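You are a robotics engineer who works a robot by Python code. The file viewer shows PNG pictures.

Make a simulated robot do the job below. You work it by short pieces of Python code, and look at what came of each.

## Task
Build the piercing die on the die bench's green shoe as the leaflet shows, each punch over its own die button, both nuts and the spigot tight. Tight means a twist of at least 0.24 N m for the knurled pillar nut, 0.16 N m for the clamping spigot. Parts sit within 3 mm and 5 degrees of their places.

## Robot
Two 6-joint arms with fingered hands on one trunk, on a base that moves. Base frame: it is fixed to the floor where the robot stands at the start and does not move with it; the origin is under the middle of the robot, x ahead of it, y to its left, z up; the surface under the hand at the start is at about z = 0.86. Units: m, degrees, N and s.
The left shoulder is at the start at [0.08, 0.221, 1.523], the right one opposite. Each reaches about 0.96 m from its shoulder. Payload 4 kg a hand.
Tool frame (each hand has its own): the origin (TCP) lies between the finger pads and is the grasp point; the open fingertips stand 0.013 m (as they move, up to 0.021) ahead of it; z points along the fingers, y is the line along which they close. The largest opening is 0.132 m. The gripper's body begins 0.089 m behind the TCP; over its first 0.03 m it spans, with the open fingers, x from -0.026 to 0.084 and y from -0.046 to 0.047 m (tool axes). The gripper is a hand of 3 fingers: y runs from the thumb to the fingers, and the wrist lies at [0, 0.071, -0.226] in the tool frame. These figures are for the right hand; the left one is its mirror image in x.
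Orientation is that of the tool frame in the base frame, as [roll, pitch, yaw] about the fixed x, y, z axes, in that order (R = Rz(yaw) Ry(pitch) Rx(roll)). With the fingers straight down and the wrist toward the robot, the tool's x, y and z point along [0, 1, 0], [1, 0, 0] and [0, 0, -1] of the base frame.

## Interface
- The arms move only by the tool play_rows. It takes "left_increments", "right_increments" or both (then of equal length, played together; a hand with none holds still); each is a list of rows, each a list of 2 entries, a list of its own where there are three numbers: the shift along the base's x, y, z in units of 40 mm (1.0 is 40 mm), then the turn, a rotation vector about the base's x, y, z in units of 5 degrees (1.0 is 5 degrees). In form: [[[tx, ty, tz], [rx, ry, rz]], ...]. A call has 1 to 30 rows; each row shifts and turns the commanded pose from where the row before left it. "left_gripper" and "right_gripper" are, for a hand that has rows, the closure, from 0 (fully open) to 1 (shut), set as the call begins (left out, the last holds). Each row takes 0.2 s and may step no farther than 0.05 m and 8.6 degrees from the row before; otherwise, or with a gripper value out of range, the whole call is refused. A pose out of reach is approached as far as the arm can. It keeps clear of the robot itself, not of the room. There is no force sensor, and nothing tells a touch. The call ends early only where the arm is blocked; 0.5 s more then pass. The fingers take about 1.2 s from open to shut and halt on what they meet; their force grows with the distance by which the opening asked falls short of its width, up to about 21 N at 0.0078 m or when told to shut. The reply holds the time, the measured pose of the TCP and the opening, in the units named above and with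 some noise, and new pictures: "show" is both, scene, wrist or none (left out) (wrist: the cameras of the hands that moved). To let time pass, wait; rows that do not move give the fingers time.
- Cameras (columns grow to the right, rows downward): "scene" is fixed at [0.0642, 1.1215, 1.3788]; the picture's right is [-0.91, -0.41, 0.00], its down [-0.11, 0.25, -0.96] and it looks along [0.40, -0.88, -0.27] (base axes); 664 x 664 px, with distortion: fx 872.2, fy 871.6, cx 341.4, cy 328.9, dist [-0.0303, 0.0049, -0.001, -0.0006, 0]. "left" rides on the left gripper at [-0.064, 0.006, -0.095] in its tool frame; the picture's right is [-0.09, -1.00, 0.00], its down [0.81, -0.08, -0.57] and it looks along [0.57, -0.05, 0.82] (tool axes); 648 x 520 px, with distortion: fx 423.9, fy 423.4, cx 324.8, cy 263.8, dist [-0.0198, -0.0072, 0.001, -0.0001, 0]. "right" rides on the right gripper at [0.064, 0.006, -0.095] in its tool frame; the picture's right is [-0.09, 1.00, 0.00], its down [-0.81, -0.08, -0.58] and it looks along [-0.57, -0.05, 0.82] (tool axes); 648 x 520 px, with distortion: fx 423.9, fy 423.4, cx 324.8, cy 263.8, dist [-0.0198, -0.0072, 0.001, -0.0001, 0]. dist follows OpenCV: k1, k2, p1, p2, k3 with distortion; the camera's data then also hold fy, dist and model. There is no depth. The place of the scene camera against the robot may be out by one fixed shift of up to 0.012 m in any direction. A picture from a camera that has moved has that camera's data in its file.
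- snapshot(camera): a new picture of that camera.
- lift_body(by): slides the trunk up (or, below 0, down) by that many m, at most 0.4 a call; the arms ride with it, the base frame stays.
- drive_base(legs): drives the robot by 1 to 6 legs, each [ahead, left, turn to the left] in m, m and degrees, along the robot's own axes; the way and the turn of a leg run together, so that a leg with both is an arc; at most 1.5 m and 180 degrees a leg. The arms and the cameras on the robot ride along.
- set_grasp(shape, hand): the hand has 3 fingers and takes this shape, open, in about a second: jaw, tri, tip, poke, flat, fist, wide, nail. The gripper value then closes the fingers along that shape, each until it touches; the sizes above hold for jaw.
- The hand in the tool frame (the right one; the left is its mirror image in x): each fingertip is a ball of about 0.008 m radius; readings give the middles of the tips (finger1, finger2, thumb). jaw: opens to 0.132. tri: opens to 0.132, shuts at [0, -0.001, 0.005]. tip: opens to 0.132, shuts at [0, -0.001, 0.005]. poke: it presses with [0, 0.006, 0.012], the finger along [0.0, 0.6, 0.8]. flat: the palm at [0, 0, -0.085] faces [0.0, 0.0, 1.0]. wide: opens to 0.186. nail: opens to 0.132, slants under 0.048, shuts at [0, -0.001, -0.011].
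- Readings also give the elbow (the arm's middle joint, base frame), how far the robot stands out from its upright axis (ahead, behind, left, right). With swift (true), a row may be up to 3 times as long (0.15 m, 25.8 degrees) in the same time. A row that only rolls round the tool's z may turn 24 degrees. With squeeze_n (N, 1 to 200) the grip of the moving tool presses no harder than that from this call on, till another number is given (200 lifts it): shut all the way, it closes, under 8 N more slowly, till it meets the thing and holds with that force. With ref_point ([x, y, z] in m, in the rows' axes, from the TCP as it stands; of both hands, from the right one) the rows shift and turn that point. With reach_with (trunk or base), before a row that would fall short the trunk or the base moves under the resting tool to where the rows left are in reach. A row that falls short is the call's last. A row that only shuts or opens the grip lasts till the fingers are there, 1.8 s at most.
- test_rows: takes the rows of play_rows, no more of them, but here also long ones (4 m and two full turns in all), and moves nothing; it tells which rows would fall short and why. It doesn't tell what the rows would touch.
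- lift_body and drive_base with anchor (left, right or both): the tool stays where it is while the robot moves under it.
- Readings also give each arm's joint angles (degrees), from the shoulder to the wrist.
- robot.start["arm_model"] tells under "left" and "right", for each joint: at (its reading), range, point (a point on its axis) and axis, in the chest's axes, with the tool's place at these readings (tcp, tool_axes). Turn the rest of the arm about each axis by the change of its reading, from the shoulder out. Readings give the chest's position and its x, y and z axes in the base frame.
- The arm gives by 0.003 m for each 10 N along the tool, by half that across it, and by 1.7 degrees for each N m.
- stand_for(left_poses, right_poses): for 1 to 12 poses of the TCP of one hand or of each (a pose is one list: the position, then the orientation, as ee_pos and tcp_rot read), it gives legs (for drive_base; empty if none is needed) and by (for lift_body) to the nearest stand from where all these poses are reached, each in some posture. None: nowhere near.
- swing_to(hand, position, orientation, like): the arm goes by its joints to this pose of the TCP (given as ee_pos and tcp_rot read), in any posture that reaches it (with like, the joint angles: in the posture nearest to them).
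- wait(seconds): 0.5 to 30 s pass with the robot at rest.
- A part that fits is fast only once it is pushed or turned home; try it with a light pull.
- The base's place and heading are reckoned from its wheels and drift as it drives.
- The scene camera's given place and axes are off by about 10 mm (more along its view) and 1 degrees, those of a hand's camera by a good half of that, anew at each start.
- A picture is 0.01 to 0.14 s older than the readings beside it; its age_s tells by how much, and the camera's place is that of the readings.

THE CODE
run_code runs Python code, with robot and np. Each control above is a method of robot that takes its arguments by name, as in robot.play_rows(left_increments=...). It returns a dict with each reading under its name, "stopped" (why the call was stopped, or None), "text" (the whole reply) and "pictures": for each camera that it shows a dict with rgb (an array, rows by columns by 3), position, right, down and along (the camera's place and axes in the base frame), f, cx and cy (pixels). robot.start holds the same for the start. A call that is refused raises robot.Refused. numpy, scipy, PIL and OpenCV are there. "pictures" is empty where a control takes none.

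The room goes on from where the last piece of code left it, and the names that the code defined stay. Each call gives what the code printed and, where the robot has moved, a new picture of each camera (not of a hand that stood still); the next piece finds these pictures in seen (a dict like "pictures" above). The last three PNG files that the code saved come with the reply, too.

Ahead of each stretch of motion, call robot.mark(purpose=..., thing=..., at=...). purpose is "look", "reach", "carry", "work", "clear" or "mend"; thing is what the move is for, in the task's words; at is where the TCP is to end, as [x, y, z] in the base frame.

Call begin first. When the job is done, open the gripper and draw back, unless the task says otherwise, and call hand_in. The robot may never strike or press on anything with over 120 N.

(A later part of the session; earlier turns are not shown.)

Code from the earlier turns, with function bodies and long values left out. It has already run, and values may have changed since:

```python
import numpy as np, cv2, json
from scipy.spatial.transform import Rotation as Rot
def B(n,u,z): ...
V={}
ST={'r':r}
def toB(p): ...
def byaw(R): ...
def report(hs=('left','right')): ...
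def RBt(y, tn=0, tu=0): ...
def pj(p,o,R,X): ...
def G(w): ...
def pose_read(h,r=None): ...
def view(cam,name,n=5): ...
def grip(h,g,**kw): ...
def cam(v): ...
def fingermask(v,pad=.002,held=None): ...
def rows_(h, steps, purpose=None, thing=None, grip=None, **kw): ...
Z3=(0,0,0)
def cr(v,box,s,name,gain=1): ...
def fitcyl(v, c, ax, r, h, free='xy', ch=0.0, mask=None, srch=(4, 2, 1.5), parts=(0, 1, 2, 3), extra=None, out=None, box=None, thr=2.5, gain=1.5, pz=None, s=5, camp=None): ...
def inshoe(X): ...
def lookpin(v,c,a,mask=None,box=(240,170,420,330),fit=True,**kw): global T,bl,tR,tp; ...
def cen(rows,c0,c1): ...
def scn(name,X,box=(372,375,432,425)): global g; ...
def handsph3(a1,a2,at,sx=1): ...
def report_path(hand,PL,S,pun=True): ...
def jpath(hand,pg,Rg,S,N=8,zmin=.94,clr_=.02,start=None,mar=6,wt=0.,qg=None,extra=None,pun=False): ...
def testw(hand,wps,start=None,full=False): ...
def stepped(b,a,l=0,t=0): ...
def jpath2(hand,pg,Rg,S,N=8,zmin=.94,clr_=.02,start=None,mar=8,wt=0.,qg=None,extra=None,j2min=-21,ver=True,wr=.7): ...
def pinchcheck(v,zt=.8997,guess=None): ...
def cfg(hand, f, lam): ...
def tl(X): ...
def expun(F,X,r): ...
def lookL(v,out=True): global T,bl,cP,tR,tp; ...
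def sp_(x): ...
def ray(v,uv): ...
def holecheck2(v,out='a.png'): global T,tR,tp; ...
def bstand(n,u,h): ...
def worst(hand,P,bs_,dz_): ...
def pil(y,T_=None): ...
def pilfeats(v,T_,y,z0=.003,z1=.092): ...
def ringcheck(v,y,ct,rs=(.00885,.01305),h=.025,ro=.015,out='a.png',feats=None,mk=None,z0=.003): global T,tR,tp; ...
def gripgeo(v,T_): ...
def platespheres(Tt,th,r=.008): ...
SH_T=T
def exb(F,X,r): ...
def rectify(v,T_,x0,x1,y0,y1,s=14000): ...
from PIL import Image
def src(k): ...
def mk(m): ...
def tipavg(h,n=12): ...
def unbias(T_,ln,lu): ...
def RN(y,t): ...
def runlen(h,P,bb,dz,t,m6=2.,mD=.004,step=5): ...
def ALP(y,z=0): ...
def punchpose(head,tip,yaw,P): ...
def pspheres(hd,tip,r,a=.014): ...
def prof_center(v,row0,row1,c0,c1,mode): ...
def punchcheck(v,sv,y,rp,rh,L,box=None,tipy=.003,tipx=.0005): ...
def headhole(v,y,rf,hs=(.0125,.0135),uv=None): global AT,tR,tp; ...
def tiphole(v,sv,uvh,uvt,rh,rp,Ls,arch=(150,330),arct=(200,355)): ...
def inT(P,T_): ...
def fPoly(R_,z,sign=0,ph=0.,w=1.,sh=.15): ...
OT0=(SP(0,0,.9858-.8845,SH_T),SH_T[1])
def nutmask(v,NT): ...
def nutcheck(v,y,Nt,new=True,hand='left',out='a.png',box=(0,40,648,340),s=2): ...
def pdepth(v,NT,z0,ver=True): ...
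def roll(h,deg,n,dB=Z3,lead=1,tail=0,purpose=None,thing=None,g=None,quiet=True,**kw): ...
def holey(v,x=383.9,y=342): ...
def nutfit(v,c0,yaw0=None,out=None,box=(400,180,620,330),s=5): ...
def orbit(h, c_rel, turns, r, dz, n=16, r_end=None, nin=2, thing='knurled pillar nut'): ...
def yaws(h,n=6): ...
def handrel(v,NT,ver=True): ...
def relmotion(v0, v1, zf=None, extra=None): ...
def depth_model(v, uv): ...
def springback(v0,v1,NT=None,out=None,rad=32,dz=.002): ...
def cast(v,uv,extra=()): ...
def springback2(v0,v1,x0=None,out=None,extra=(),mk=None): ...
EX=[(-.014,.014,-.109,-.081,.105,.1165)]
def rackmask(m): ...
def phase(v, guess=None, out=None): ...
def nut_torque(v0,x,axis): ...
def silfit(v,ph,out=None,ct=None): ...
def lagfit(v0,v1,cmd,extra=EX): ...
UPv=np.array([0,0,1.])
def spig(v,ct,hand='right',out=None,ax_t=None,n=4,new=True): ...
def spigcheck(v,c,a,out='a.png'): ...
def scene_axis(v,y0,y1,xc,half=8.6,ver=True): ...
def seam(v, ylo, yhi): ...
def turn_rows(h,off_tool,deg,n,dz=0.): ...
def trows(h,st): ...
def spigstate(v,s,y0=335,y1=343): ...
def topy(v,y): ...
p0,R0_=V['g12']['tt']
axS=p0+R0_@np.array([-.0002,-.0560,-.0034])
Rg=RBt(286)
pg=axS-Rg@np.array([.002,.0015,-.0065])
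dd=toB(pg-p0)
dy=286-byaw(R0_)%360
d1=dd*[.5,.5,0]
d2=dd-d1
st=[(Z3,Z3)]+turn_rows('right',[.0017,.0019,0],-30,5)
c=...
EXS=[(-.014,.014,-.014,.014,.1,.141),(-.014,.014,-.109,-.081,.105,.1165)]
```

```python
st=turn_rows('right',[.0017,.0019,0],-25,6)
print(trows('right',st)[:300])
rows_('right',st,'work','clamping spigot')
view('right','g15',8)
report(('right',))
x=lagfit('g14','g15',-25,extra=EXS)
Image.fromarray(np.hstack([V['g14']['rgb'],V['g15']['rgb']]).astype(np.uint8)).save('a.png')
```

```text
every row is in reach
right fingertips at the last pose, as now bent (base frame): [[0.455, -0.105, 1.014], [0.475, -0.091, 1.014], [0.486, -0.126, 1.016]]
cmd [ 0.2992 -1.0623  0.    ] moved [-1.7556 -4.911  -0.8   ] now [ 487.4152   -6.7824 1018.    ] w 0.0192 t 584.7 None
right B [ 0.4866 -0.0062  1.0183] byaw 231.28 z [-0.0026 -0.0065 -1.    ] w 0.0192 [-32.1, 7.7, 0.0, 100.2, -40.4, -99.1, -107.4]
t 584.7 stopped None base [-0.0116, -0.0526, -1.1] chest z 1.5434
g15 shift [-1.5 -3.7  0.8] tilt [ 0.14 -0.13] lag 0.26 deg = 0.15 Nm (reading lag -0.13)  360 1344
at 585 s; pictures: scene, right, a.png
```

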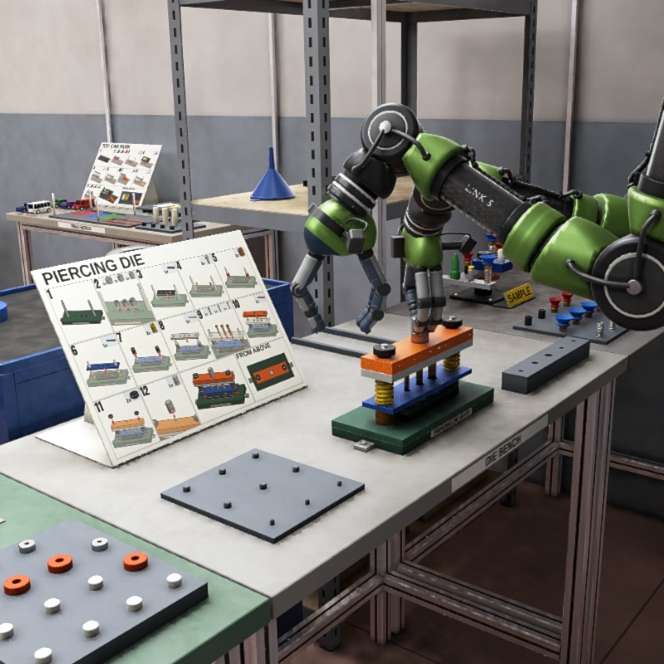

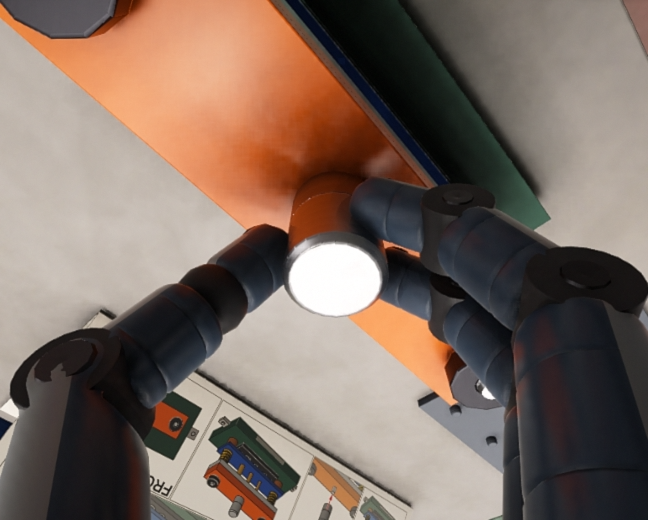

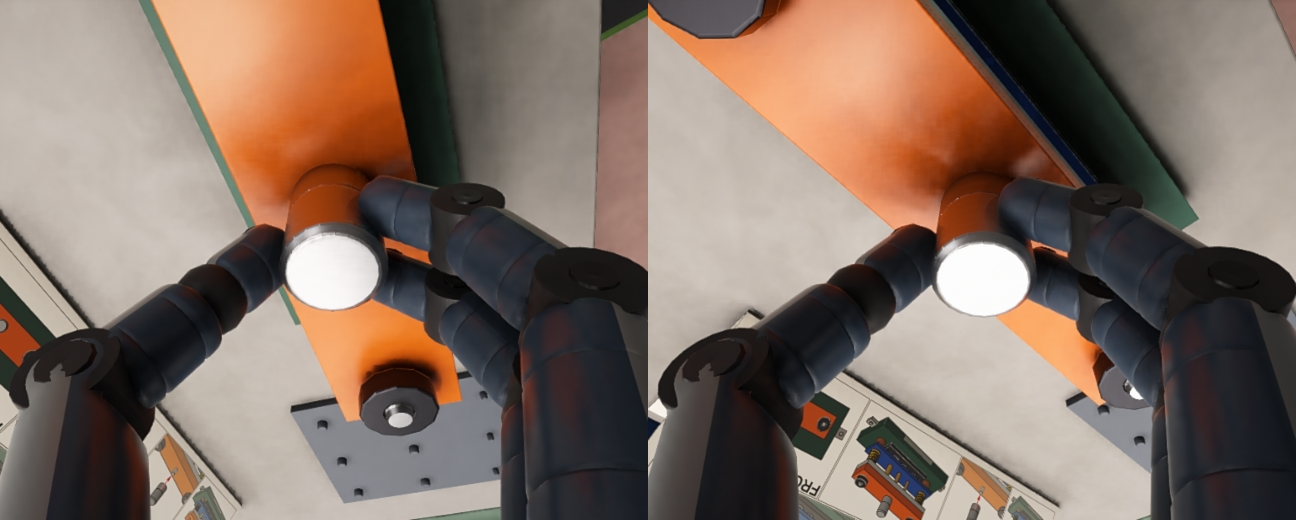

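```python
p,_=pose_read('right');robot.mark(purpose='clear',thing='clamping spigot',at=[float(a) for a in p])
grip('right',G(.040))
view('right','g16',8)
report(('right',))
(p0,R0),(p1,R1)=V['g15']['tt'],V['g16']['tt'];x0=np.r_[p1-p0,Rot.from_matrix(R1@R0.T).as_rotvec()]
print('reading',toB(x0[:3])*1000,np.degrees(x0[3:]))
x=springback2('g15','g16',x0=x0,extra=EXS,out='b.png')
x2=springback2('g15','g16',extra=EXS)
Image.fromarray(np.hstack([V['g15']['rgb'],V['g16']['rgb']]).astype(np.uint8)).save('a.png')
```

```text
w 0.0405 [[0.0114, 0.029, 0.0049], [-0.0123, 0.0286, 0.0046], [0.0012, -0.0295, 0.0041]] None 586.6
right B [ 0.4882 -0.003   1.0201] byaw 230.89 z [-0.0029 -0.0047 -1.    ] w 0.0405 [-32.1, 7.9, 0.0, 100.0, -40.4, -99.4, -107.0]
t 586.6 stopped None base [-0.0115, -0.0526, -1.1] chest z 1.5421
reading [1.5901 3.131  1.7652] [ 0.1002 -0.0053 -0.3913]
g15 g16 shift B mm [1.54 2.49 0.99] rot [ 0.061 -0.06  -0.724] inl 1245 1482 twist Nm 0.43
g15 g16 shift B mm [1.54 2.49 0.99] rot [ 0.061 -0.06  -0.724] inl 1245 1482 twist Nm 0.43
at 587 s; pictures: scene, right, b.png, a.png
```

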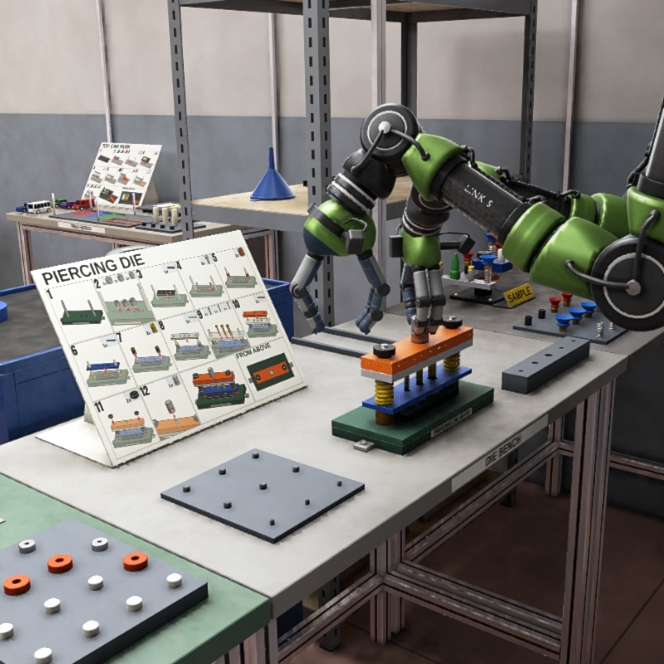

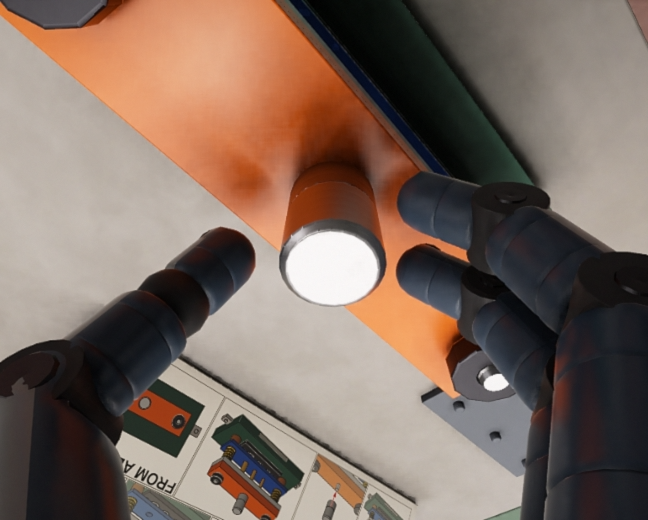

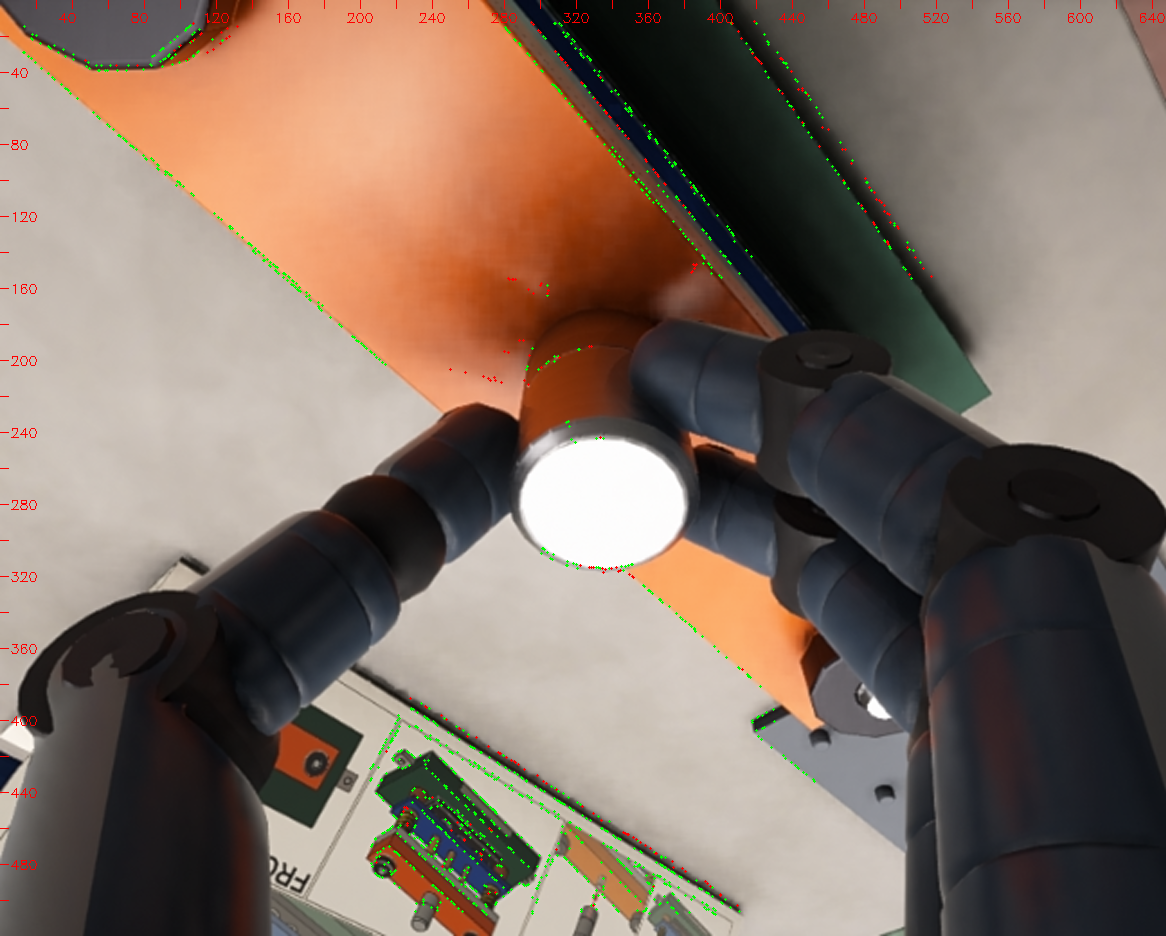

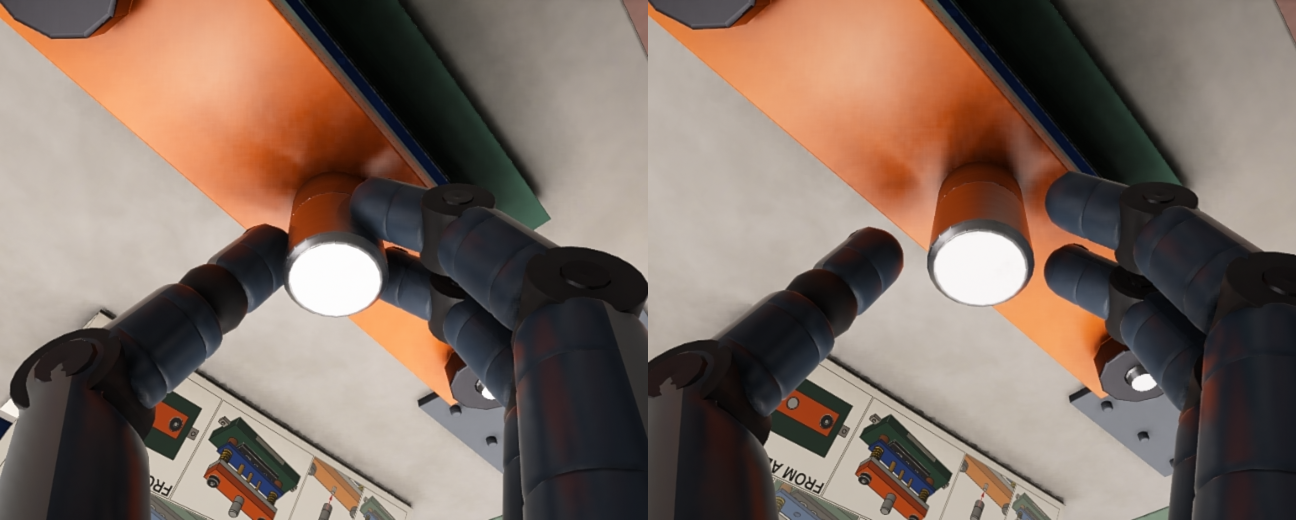

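```python
tp,tR=V['g16']['tt']
c0=B(.4895,-.0018,SH_T+.141) if np.isscalar(SH_T) else None
print(SH_T,OT0)
try:
    cc,a=fitcyl('g16',tp+tR@np.array([.0017,.0019,-.012]),np.array([0,0,1.]),.014,.039,free='xyz',ch=.002,mask=fingermask('g16',.003),srch=(8,5,3,2),out='b.png',gain=1.)
    nut_torque('g15',x,cc)
except Exception as e:
    import traceback;traceback.print_exc()
nut_torque('g15',x,tp+tR@np.array([.0017,.0019,0]))
view('scene','S144',10)
cr('S144',(385,300,465,360),12,'a.png',1.0)
```

```text
(array([ 0.473 , -0.1108,  0.8845]), array([[ 0.9666,  0.2563,  0.    ],
       [-0.2563,  0.9666,  0.    ],
       [ 0.    ,  0.    ,  1.    ]])) (array([ 0.473 , -0.1108,  0.9858]), array([[ 0.9666,  0.2563,  0.    ],
       [-0.2563,  0.9666,  0.    ],
       [ 0.    ,  0.    ,  1.    ]]))
g16 top B [ 485.8   -3.1 1026.1] dia 28.00 h 39.00 lean B [0. 0.] tool [ 1.6  1.8 -6. ] lean tool [ 0.3 -0. ] inl 95 112 rms 0.18
force on hand B [-10.3 -16.6  -3.3] M at tcp 0.426 about the axis 0.381 r mm [ 0.8 -3.1 -7.8]
force on hand B [-10.3 -16.6  -3.3] M at tcp 0.426 about the axis 0.379 r mm [ 1.  -3.  -1.8]
at 587 s; pictures: b.png, a.png
```

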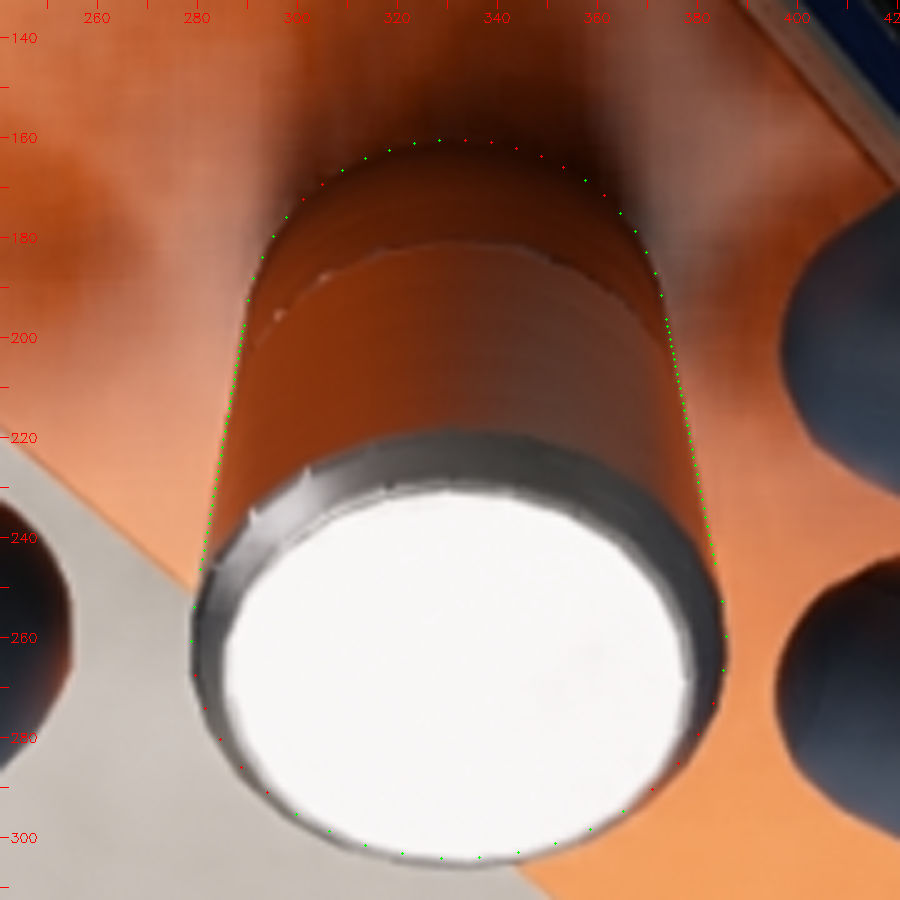

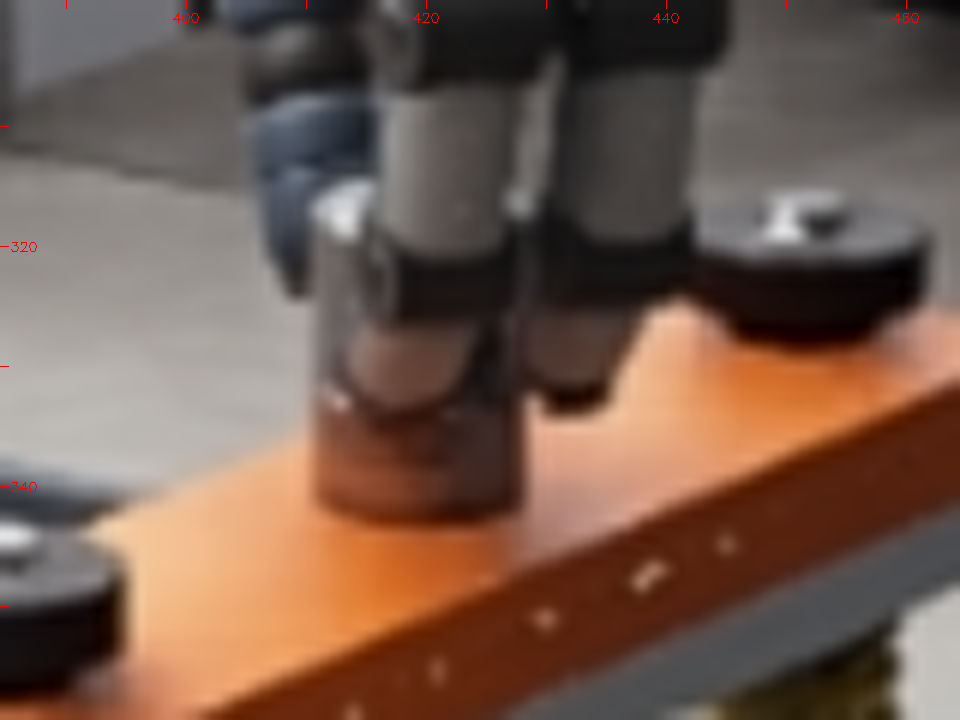

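```python
o16,R16=cam('g16');tp16,tR16=V['g16']['tt']
# camera pose of g15 from g16 through the measured spring-back
Q=Rot.from_rotvec(x[3:]).as_matrix();o15_,R15_=cam('g15');tp15,_=V['g15']['tt']
o16m=tp15+x[:3]+Q@(o15_-tp15);R16m=Q@R15_
c16,_=fitcyl('g16',cc,np.array([0,0,1.]),.014,.039,free='xyz',ch=.002,mask=fingermask('g16',.003),srch=(8,5,3,2),camp=(o16m,R16m))
c15,_=fitcyl('g15',c16,np.array([0,0,1.]),.014,.039,free='xyz',ch=.002,mask=fingermask('g15',.003),srch=(4,3,2))
def unwrap(v,o,R,c,prof,a0=0,a1=360,n=1440):
    an=np.radians(np.linspace(a0,a1,n));out=[]
    for r,dz in prof:
        X=c+np.c_[r*np.cos(an),r*np.sin(an),np.full(n,dz)];uv=pj(V[v],o,R,X).astype(np.float32)
        out.append(cv2.remap(V[v]['rgb'].astype(np.float32),uv[None,:,0],uv[None,:,1],cv2.INTER_CUBIC)[0])
    return np.array(out)
prof=[(r,0) for r in np.linspace(.009,.012,30)]+[(.012+k*.002,-k*.002) for k in np.linspace(0,1,30)]+[(.014,-z) for z in np.linspace(.002,.03,140)]
A=unwrap('g15',o15_,R15_,c15,prof);Bb=unwrap('g16',o16m,R16m,c16,prof)
ims=[A,Bb]
for v in('g13','g14'):
    tp_,tR_=V[v]['tt'];c_,_=fitcyl(v,cc,np.array([0,0,1.]),.014,.039,free='xyz',ch=.002,mask=fingermask(v,.003),srch=(10,6,4,3,2));ims.append(unwrap(v,*cam(v),c_,prof))
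Image.fromarray(np.clip(np.vstack([ims[2],ims[3],A,Bb])*1.4,0,255).astype(np.uint8)).save('a.png')
cr('g15',(250,150,410,330),6,'b.png',1.3);cr('g16',(250,140,410,320),6,'c.png',1.3)
```

```text
g16 top B [ 485.7   -3.8 1025.3] dia 28.00 h 39.00 lean B [0. 0.] tool [ 2.1  1.4 -5.3] lean tool [ 0.3 -0. ] inl 97 112 rms 0.21
g15 top B [ 485.5   -3.9 1025.8] dia 28.00 h 39.00 lean B [0. 0.] tool [-1.1  2.3 -7.5] lean tool [ 0.4 -0.1] inl 36 112 rms 0.27
g13 top B [ 485.6   -3.4 1027.2] dia 28.00 h 39.00 lean B [0. 0.] tool [ 1.6  1.9 -8.1] lean tool [ 0.2 -0.1] inl 63 112 rms 0.30
g14 top B [ 485.2   -2.2 1026.2] dia 28.00 h 39.00 lean B [0. 0.] tool [ 1.8  2.2 -8.1] lean tool [ 0.5 -0. ] inl 43 112 rms 0.20
at 587 s; pictures: a.png, b.png, c.png
```

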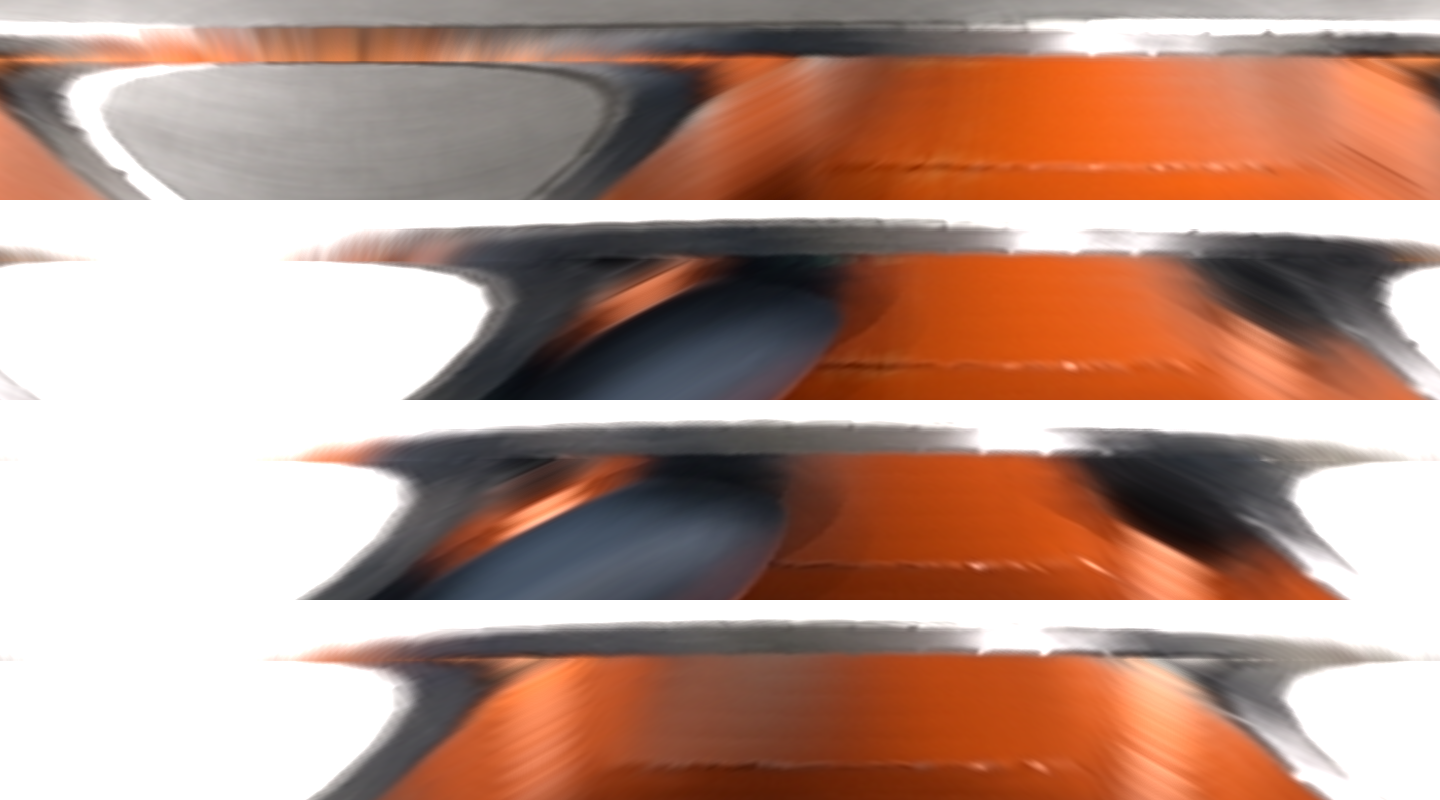

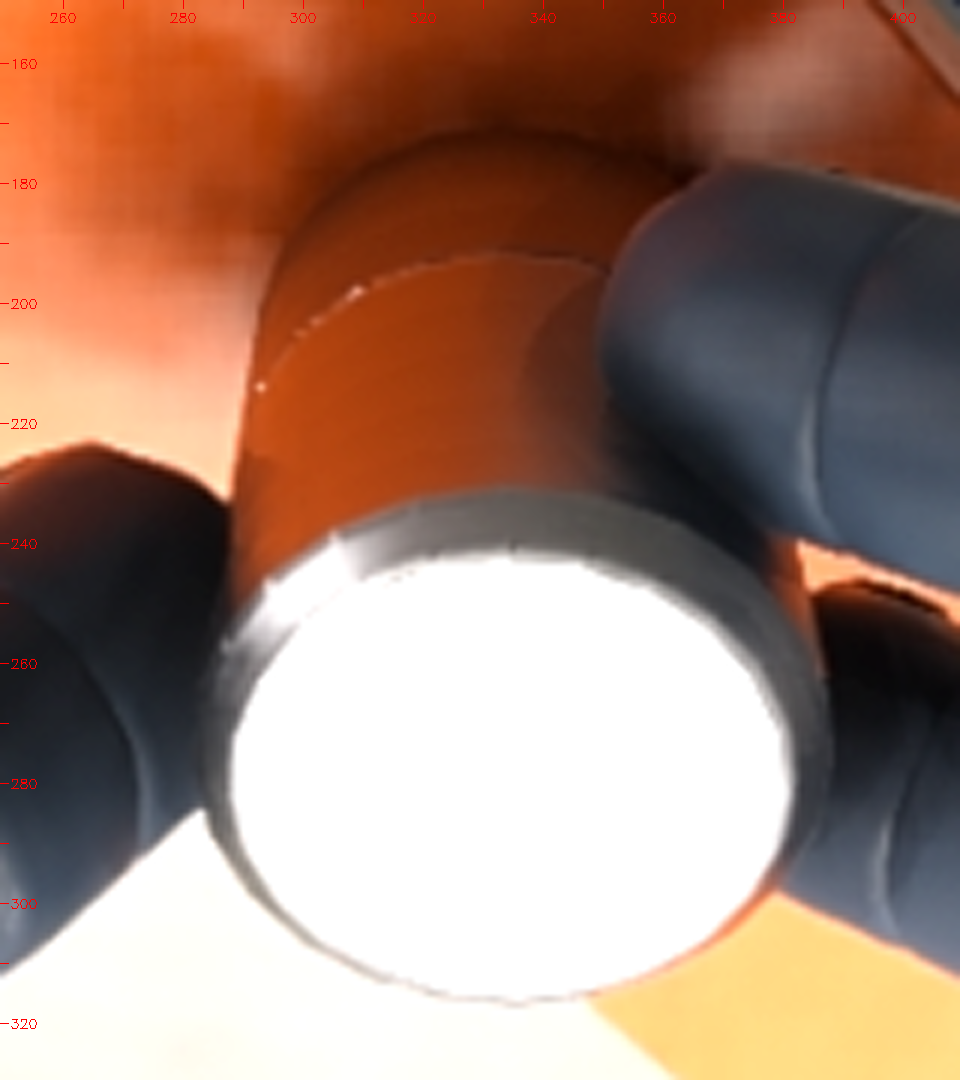

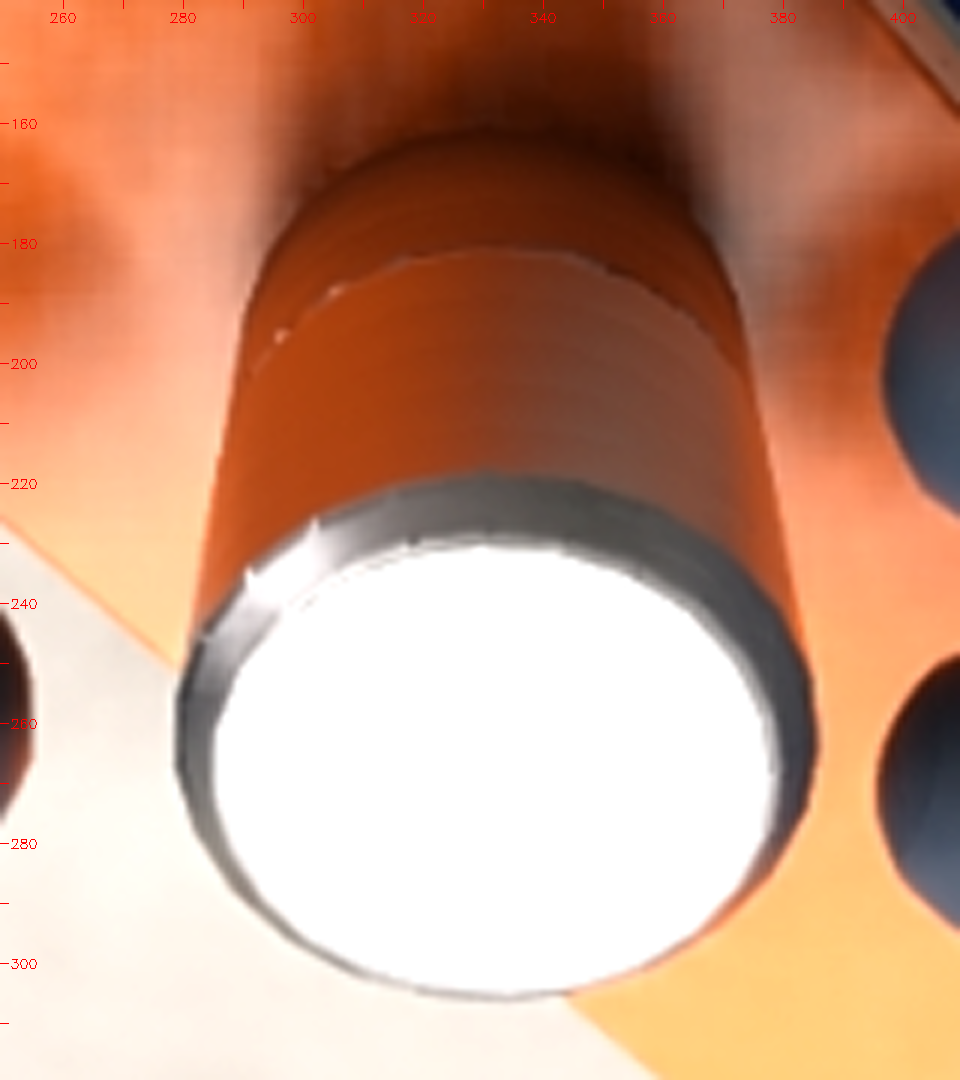

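```python
def topmap(v,o,R,c,n=300,r=.0115):
    gx,gy=np.meshgrid(np.linspace(-r,r,n),np.linspace(r,-r,n));X=c+np.c_[gx.ravel(),gy.ravel(),np.zeros(n*n)];uv=pj(V[v],o,R,X).astype(np.float32).reshape(n,n,2)
    im=cv2.remap(V[v]['rgb'].astype(np.float32).mean(2),uv[...,0],uv[...,1],cv2.INTER_CUBIC);m=(gx**2+gy**2<(.0103)**2).astype(np.float32)
    bl=lambda a,s:cv2.GaussianBlur(a*m,(0,0),s)/(cv2.GaussianBlur(m,(0,0),s)+1e-6)
    d=(bl(im,4)-bl(im,30))*m;print(v,V[v]['rgb'].dtype,im[m>0].mean(),d[m>0].std());return d/d[m>0].std(),m
TM={}
for v in('g13','g14'):
    c_,_=fitcyl(v,cc,np.array([0,0,1.]),.014,.039,free='xyz',ch=.002,mask=fingermask(v,.003),srch=(10,6,4,3,2));TM[v],mm=topmap(v,*cam(v),c_)
TM['g15'],_=topmap('g15',o15_,R15_,c15);TM['g16'],_=topmap('g16',o16m,R16m,c16)
Image.fromarray(np.clip(np.hstack([TM[k] for k in('g13','g14','g15','g16')])*45+128,0,255).astype(np.uint8)).save('a.png')
def rotcorr(a,b,an):
    return [float((cv2.warpAffine(a,cv2.getRotationMatrix2D((149.5,149.5),t,1),(300,300))*b)[mm>0].mean()) for t in an]
an=np.arange(-70,31,1.)
for a_,b_ in(('g13','g14'),('g13','g15'),('g13','g16'),('g14','g15'),('g15','g16')):
    cs=rotcorr(TM[a_],TM[b_],an);print(a_,b_,an[np.argmax(cs)],round(max(cs),2))
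```

```text
g13 top B [ 485.6   -3.4 1027.2] dia 28.00 h 39.00 lean B [0. 0.] tool [ 1.6  1.9 -8.1] lean tool [ 0.2 -0.1] inl 63 112 rms 0.30
g13 uint8 112.436485 2.7202427
g14 top B [ 485.2   -2.2 1026.2] dia 28.00 h 39.00 lean B [0. 0.] tool [ 1.8  2.2 -8.1] lean tool [ 0.5 -0. ] inl 43 112 rms 0.20
g14 uint8 241.45255 2.0168252
g15 uint8 252.81572 0.12763365
g16 uint8 246.96896 0.32232827
g13 g14 24.0 0.17
g13 g15 -69.0 0.09
g13 g16 -4.0 0.08
g14 g15 -68.0 0.15
g15 g16 -30.0 0.27
at 587 s; pictures: a.png
```

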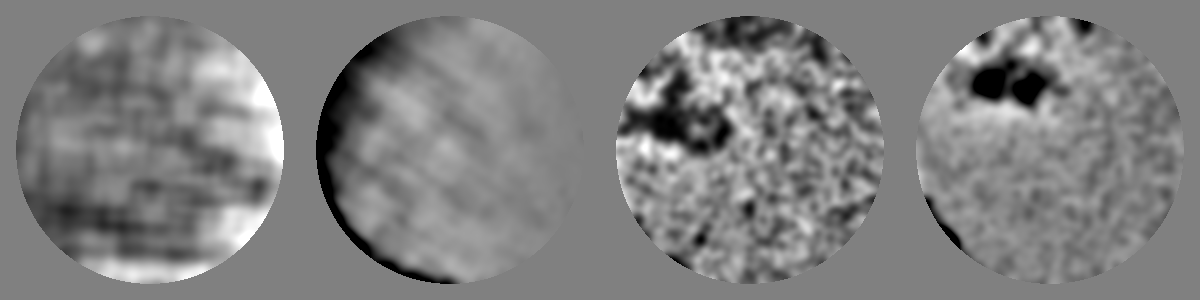

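```python
st=turn_rows('right',[.0017,.0019,0],50,7,dz=.028)
print(trows('right',st)[:60])
rows_('right',st,'clear','clamping spigot',grip=G(.055))
view('right','g17',12)
report(('right',))
c17,_=fitcyl('g17',cc,np.array([0,0,1.]),.014,.039,free='xyz',ch=.002,mask=fingermask('g17',.003),srch=(10,6,4,3,2),out='b.png',gain=1.)
def topmap2(v,o,R,c,s1=2.5,s2=12,n=300,r=.0115,rm=.0098):
    gx,gy=np.meshgrid(np.linspace(-r,r,n),np.linspace(r,-r,n));X=c+np.c_[gx.ravel(),gy.ravel(),np.zeros(n*n)];uv=pj(V[v],o,R,X).astype(np.float32).reshape(n,n,2)
    im=cv2.remap(V[v]['rgb'].astype(np.float32).mean(2),uv[...,0],uv[...,1],cv2.INTER_CUBIC);m=(gx**2+gy**2<rm**2).astype(np.float32)
    bl=lambda a,s:cv2.GaussianBlur(a*m,(0,0),s)/(cv2.GaussianBlur(m,(0,0),s)+1e-6)
    lo=bl(im,s2);lo=lo+bl(im-lo,s2);d=(bl(im,s1)-lo);d=d/np.sqrt(bl(d*d,30)+1e-4)*m;print(v,im[m>0].mean());return d,m
for v in('g13','g14','g17'):
    c_,_=fitcyl(v,cc,np.array([0,0,1.]),.014,.039,free='xyz',ch=.002,mask=fingermask(v,.003),srch=(10,6,4,3,2));TM[v],mm=topmap2(v,*cam(v),c_)
Image.fromarray(np.clip(np.hstack([TM[k] for k in('g13','g14','g17')])*45+128,0,255).astype(np.uint8)).resize((1350,450)).save('a.png')
def rotcorr2(a,b,an):
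    out=[]
    for t in an:
        w=cv2.warpAffine(a.astype(np.float32),cv2.getRotationMatrix2D((149.5,149.5),t,1),(300,300))
        r_=cv2.matchTemplate(np.pad(b.astype(np.float32),12),w,cv2.TM_CCORR_NORMED);out.append(r_.max())
    return np.array(out)
an=np.arange(-70,31,.5)
for a_,b_ in(('g13','g14'),('g13','g17'),('g14','g17')):
    cs=rotcorr2(TM[a_],TM[b_],an);print(a_,b_,an[np.argmax(cs)],cs.max().round(2),np.median(cs).round(2))
```

```text
every row is in reach
right fingertips at the last pose, as 
cmd [-1.0021  1.9078 28.    ] moved [-1.8081  3.8962 29.7   ] now [ 487.2429   -0.156  1048.8   ] w 0.0542 t 588.6 None
right B [0.487  0.0008 1.048 ] byaw 280.69 z [ 0.0022 -0.0052 -1.    ] w 0.0542 [-27.9, 1.7, 0.0, 112.3, -18.8, -78.3, -153.2]
t 588.6 stopped None base [-0.0115, -0.0525, -1.1] chest z 1.5421
g17 top B [ 486.3   -1.5 1025.2] dia 28.00 h 39.00 lean B [0. 0.] tool [ 2.   1.1 22.7] lean tool [ 0.3 -0.1] inl 83 112 rms 0.31
g13 top B [ 485.6   -3.4 1027.2] dia 28.00 h 39.00 lean B [0. 0.] tool [ 1.6  1.9 -8.1] lean tool [ 0.2 -0.1] inl 63 112 rms 0.30
g13 112.02617
g14 top B [ 485.2   -2.2 1026.2] dia 28.00 h 39.00 lean B [0. 0.] tool [ 1.8  2.2 -8.1] lean tool [ 0.5 -0. ] inl 43 112 rms 0.20
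g14 242.0015
g17 top B [ 486.3   -1.5 1025.2] dia 28.00 h 39.00 lean B [0. 0.] tool [ 2.   1.1 22.7] lean tool [ 0.3 -0.1] inl 83 112 rms 0.31
g17 183.28539
g13 g14 -30.0 0.1 0.06
g13 g17 -13.5 0.15 0.07
g14 g17 17.5 0.16 0.1
at 589 s; pictures: scene, right, b.png, a.png
```

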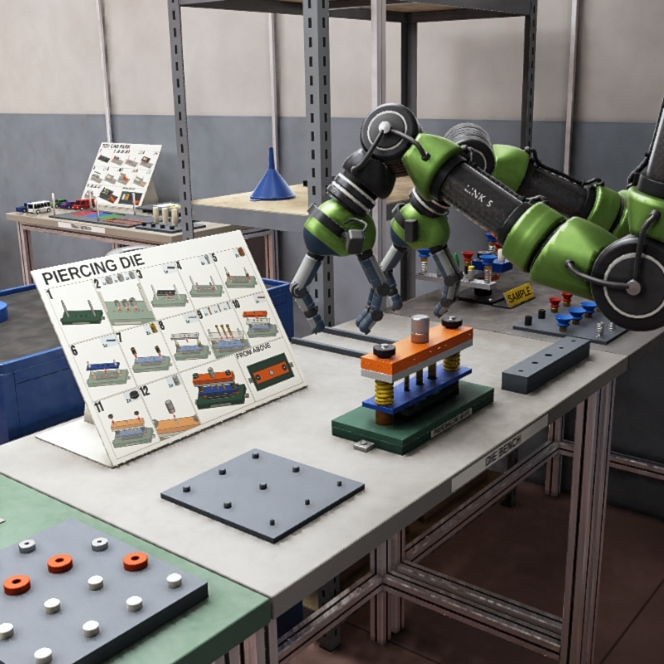

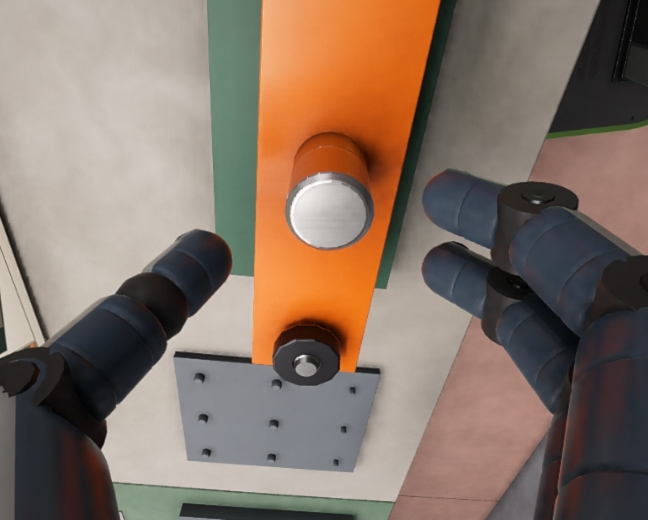

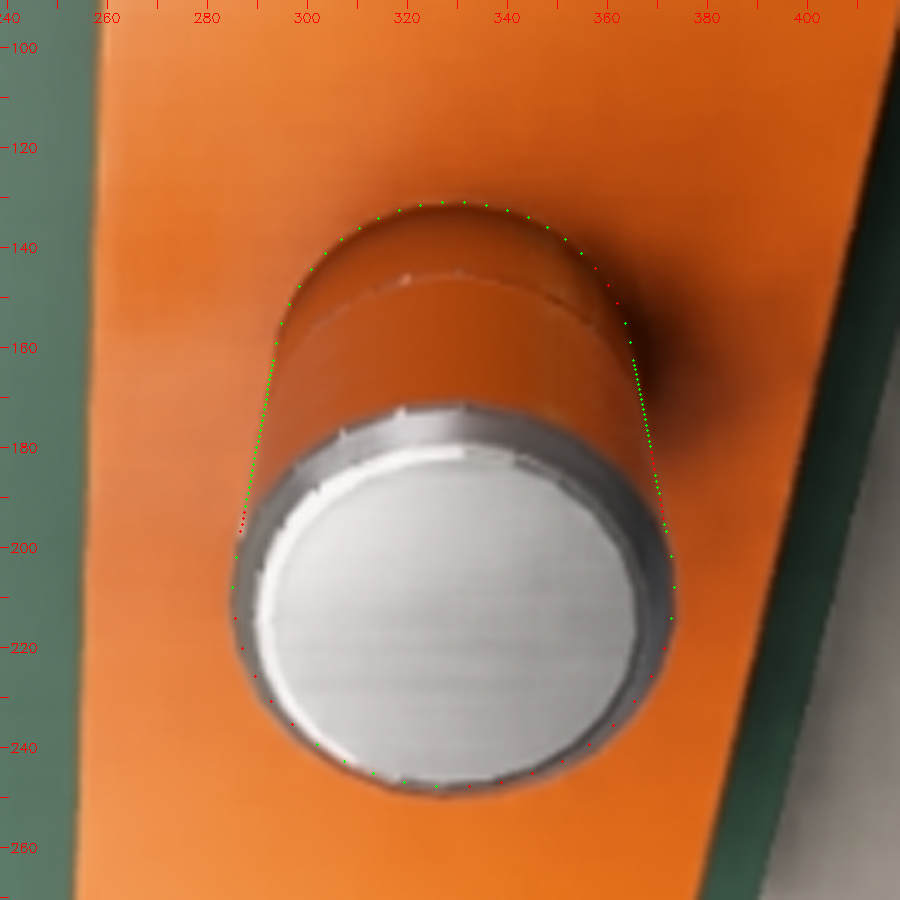

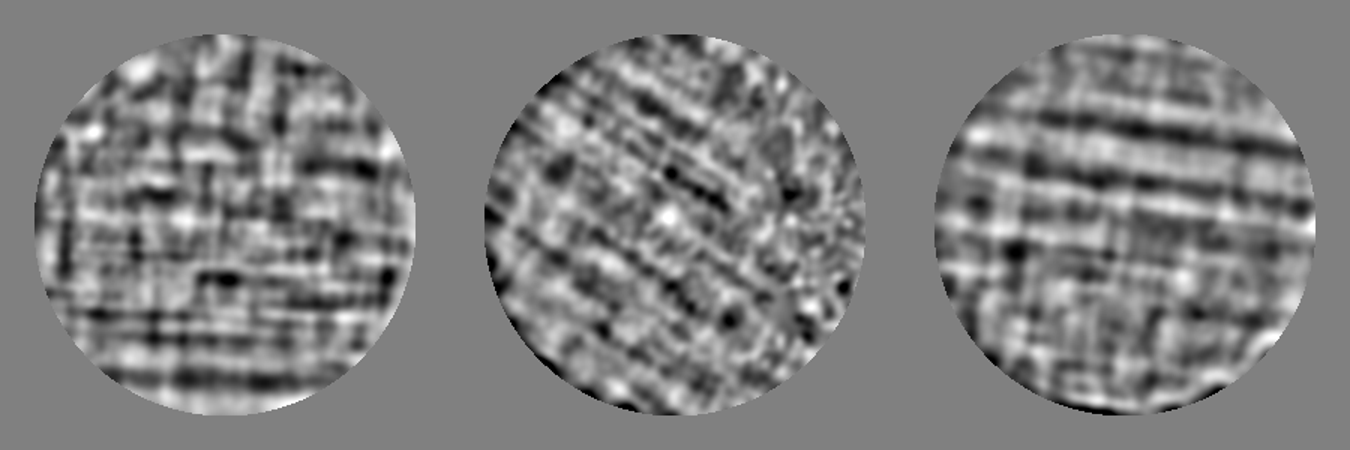

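```python
prof2=[(.012+k*.002,-k*.002) for k in np.linspace(-.6,1.5,80)]
rowsI=[]
CP={'g15':(o15_,R15_),'g16':(o16m,R16m)}
for v in('g13','g14','g15','g16','g17'):
    cp=CP.get(v) or cam(v)
    import io,contextlib
    with contextlib.redirect_stdout(io.StringIO()):
        c_,_=fitcyl(v,cc,np.array([0,0,1.]),.014,.039,free='xyz',ch=.002,mask=fingermask(v,.003),srch=(10,6,4,3,2),camp=cp)
    U=unwrap(v,*cp,c_,prof2,210,330,1200);U=np.clip(U*1.1,0,255).astype(np.uint8).copy()
    U=cv2.resize(U,(1200,130))
    for k in range(0,1200,150): cv2.line(U,(k,120),(k,129),(0,255,0),1)
    cv2.putText(U,v,(5,110),0,.6,(0,255,0),1);rowsI.append(U)
Image.fromarray(np.vstack(rowsI)).save('a.png')
```

```text
at 589 s; pictures: a.png
```

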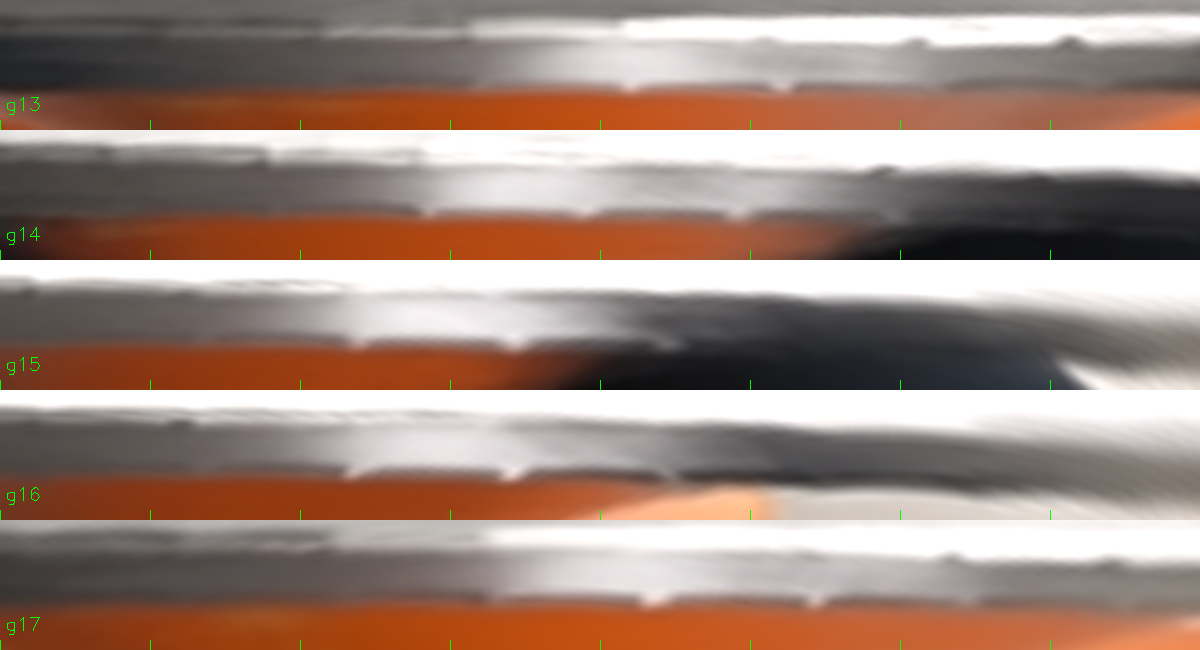

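```python
prof_=np.array([.06,.13,.18,.2,.18,.15,.10]);prof_/=prof_.sum()
zz=np.array([.3,.3,.2,.12,.08,0,0])
sr=[(np.array([-.11*a,-.15*a,.07*z]),[0,0,0]) for a,z in zip(prof_,zz)]
sl=[(np.array([-.08*a,0.,.04*z]),[0,0,0]) for a,z in zip(prof_,zz)]
mk=lambda st:[[list(map(float,B(*d)/.04)),list(map(float,B(*a)/5))] for d,a in st]
t_=robot.test_rows(left_increments=mk(sl),right_increments=mk(sr))['text'];print(t_[:400])
if t_.startswith('every row is in reach') or 'fall' not in t_:
    p,_=pose_read('right');robot.mark(purpose='clear',thing='piercing die',at=[float(a) for a in p+B(-.11,-.15,.07)])
    ST['r']=robot.play_rows(left_increments=mk(sl),right_increments=mk(sr),left_gripper=0.,right_gripper=0.)
    report()
    view('scene','S145',12);view('right','fin',8)
    cr('S145',(320,295,510,465),6,'a.png',1.2)
    cr('S145',(30,225,320,475),4,'b.png',1.0)
```

```text
every row is in reach
left fingertips at the last pose, as now bent (base frame): [[0.393, 0.145, 1.115], [0.405, 0.125, 1.114], [0.449, 0.166, 1.116]]
right fingertips at the last pose, as now bent (base frame): [[0.299, -0.243, 1.112], [0.3, -0.219, 1.112], [0.371, -0.233, 1.113]]
left B [0.3811 0.2406 1.1198] byaw 314.96 z [-0.003   0.0037 -1.    ] w 0.1309 [-9.5, -5.6, 0.0, 133.5, -26.2, -95.5, -147.6]
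right B [ 0.3785 -0.1501  1.1173] byaw 280.59 z [ 0.0007 -0.0043 -1.    ] w 0.1315 [-14.6, -21.0, 0.0, 145.8, -10.2, -85.8, -167.2]
t 590.7 stopped None base [-0.0115, -0.0525, -1.1] chest z 1.5435
at 591 s; pictures: scene, right, left, a.png, b.png
```

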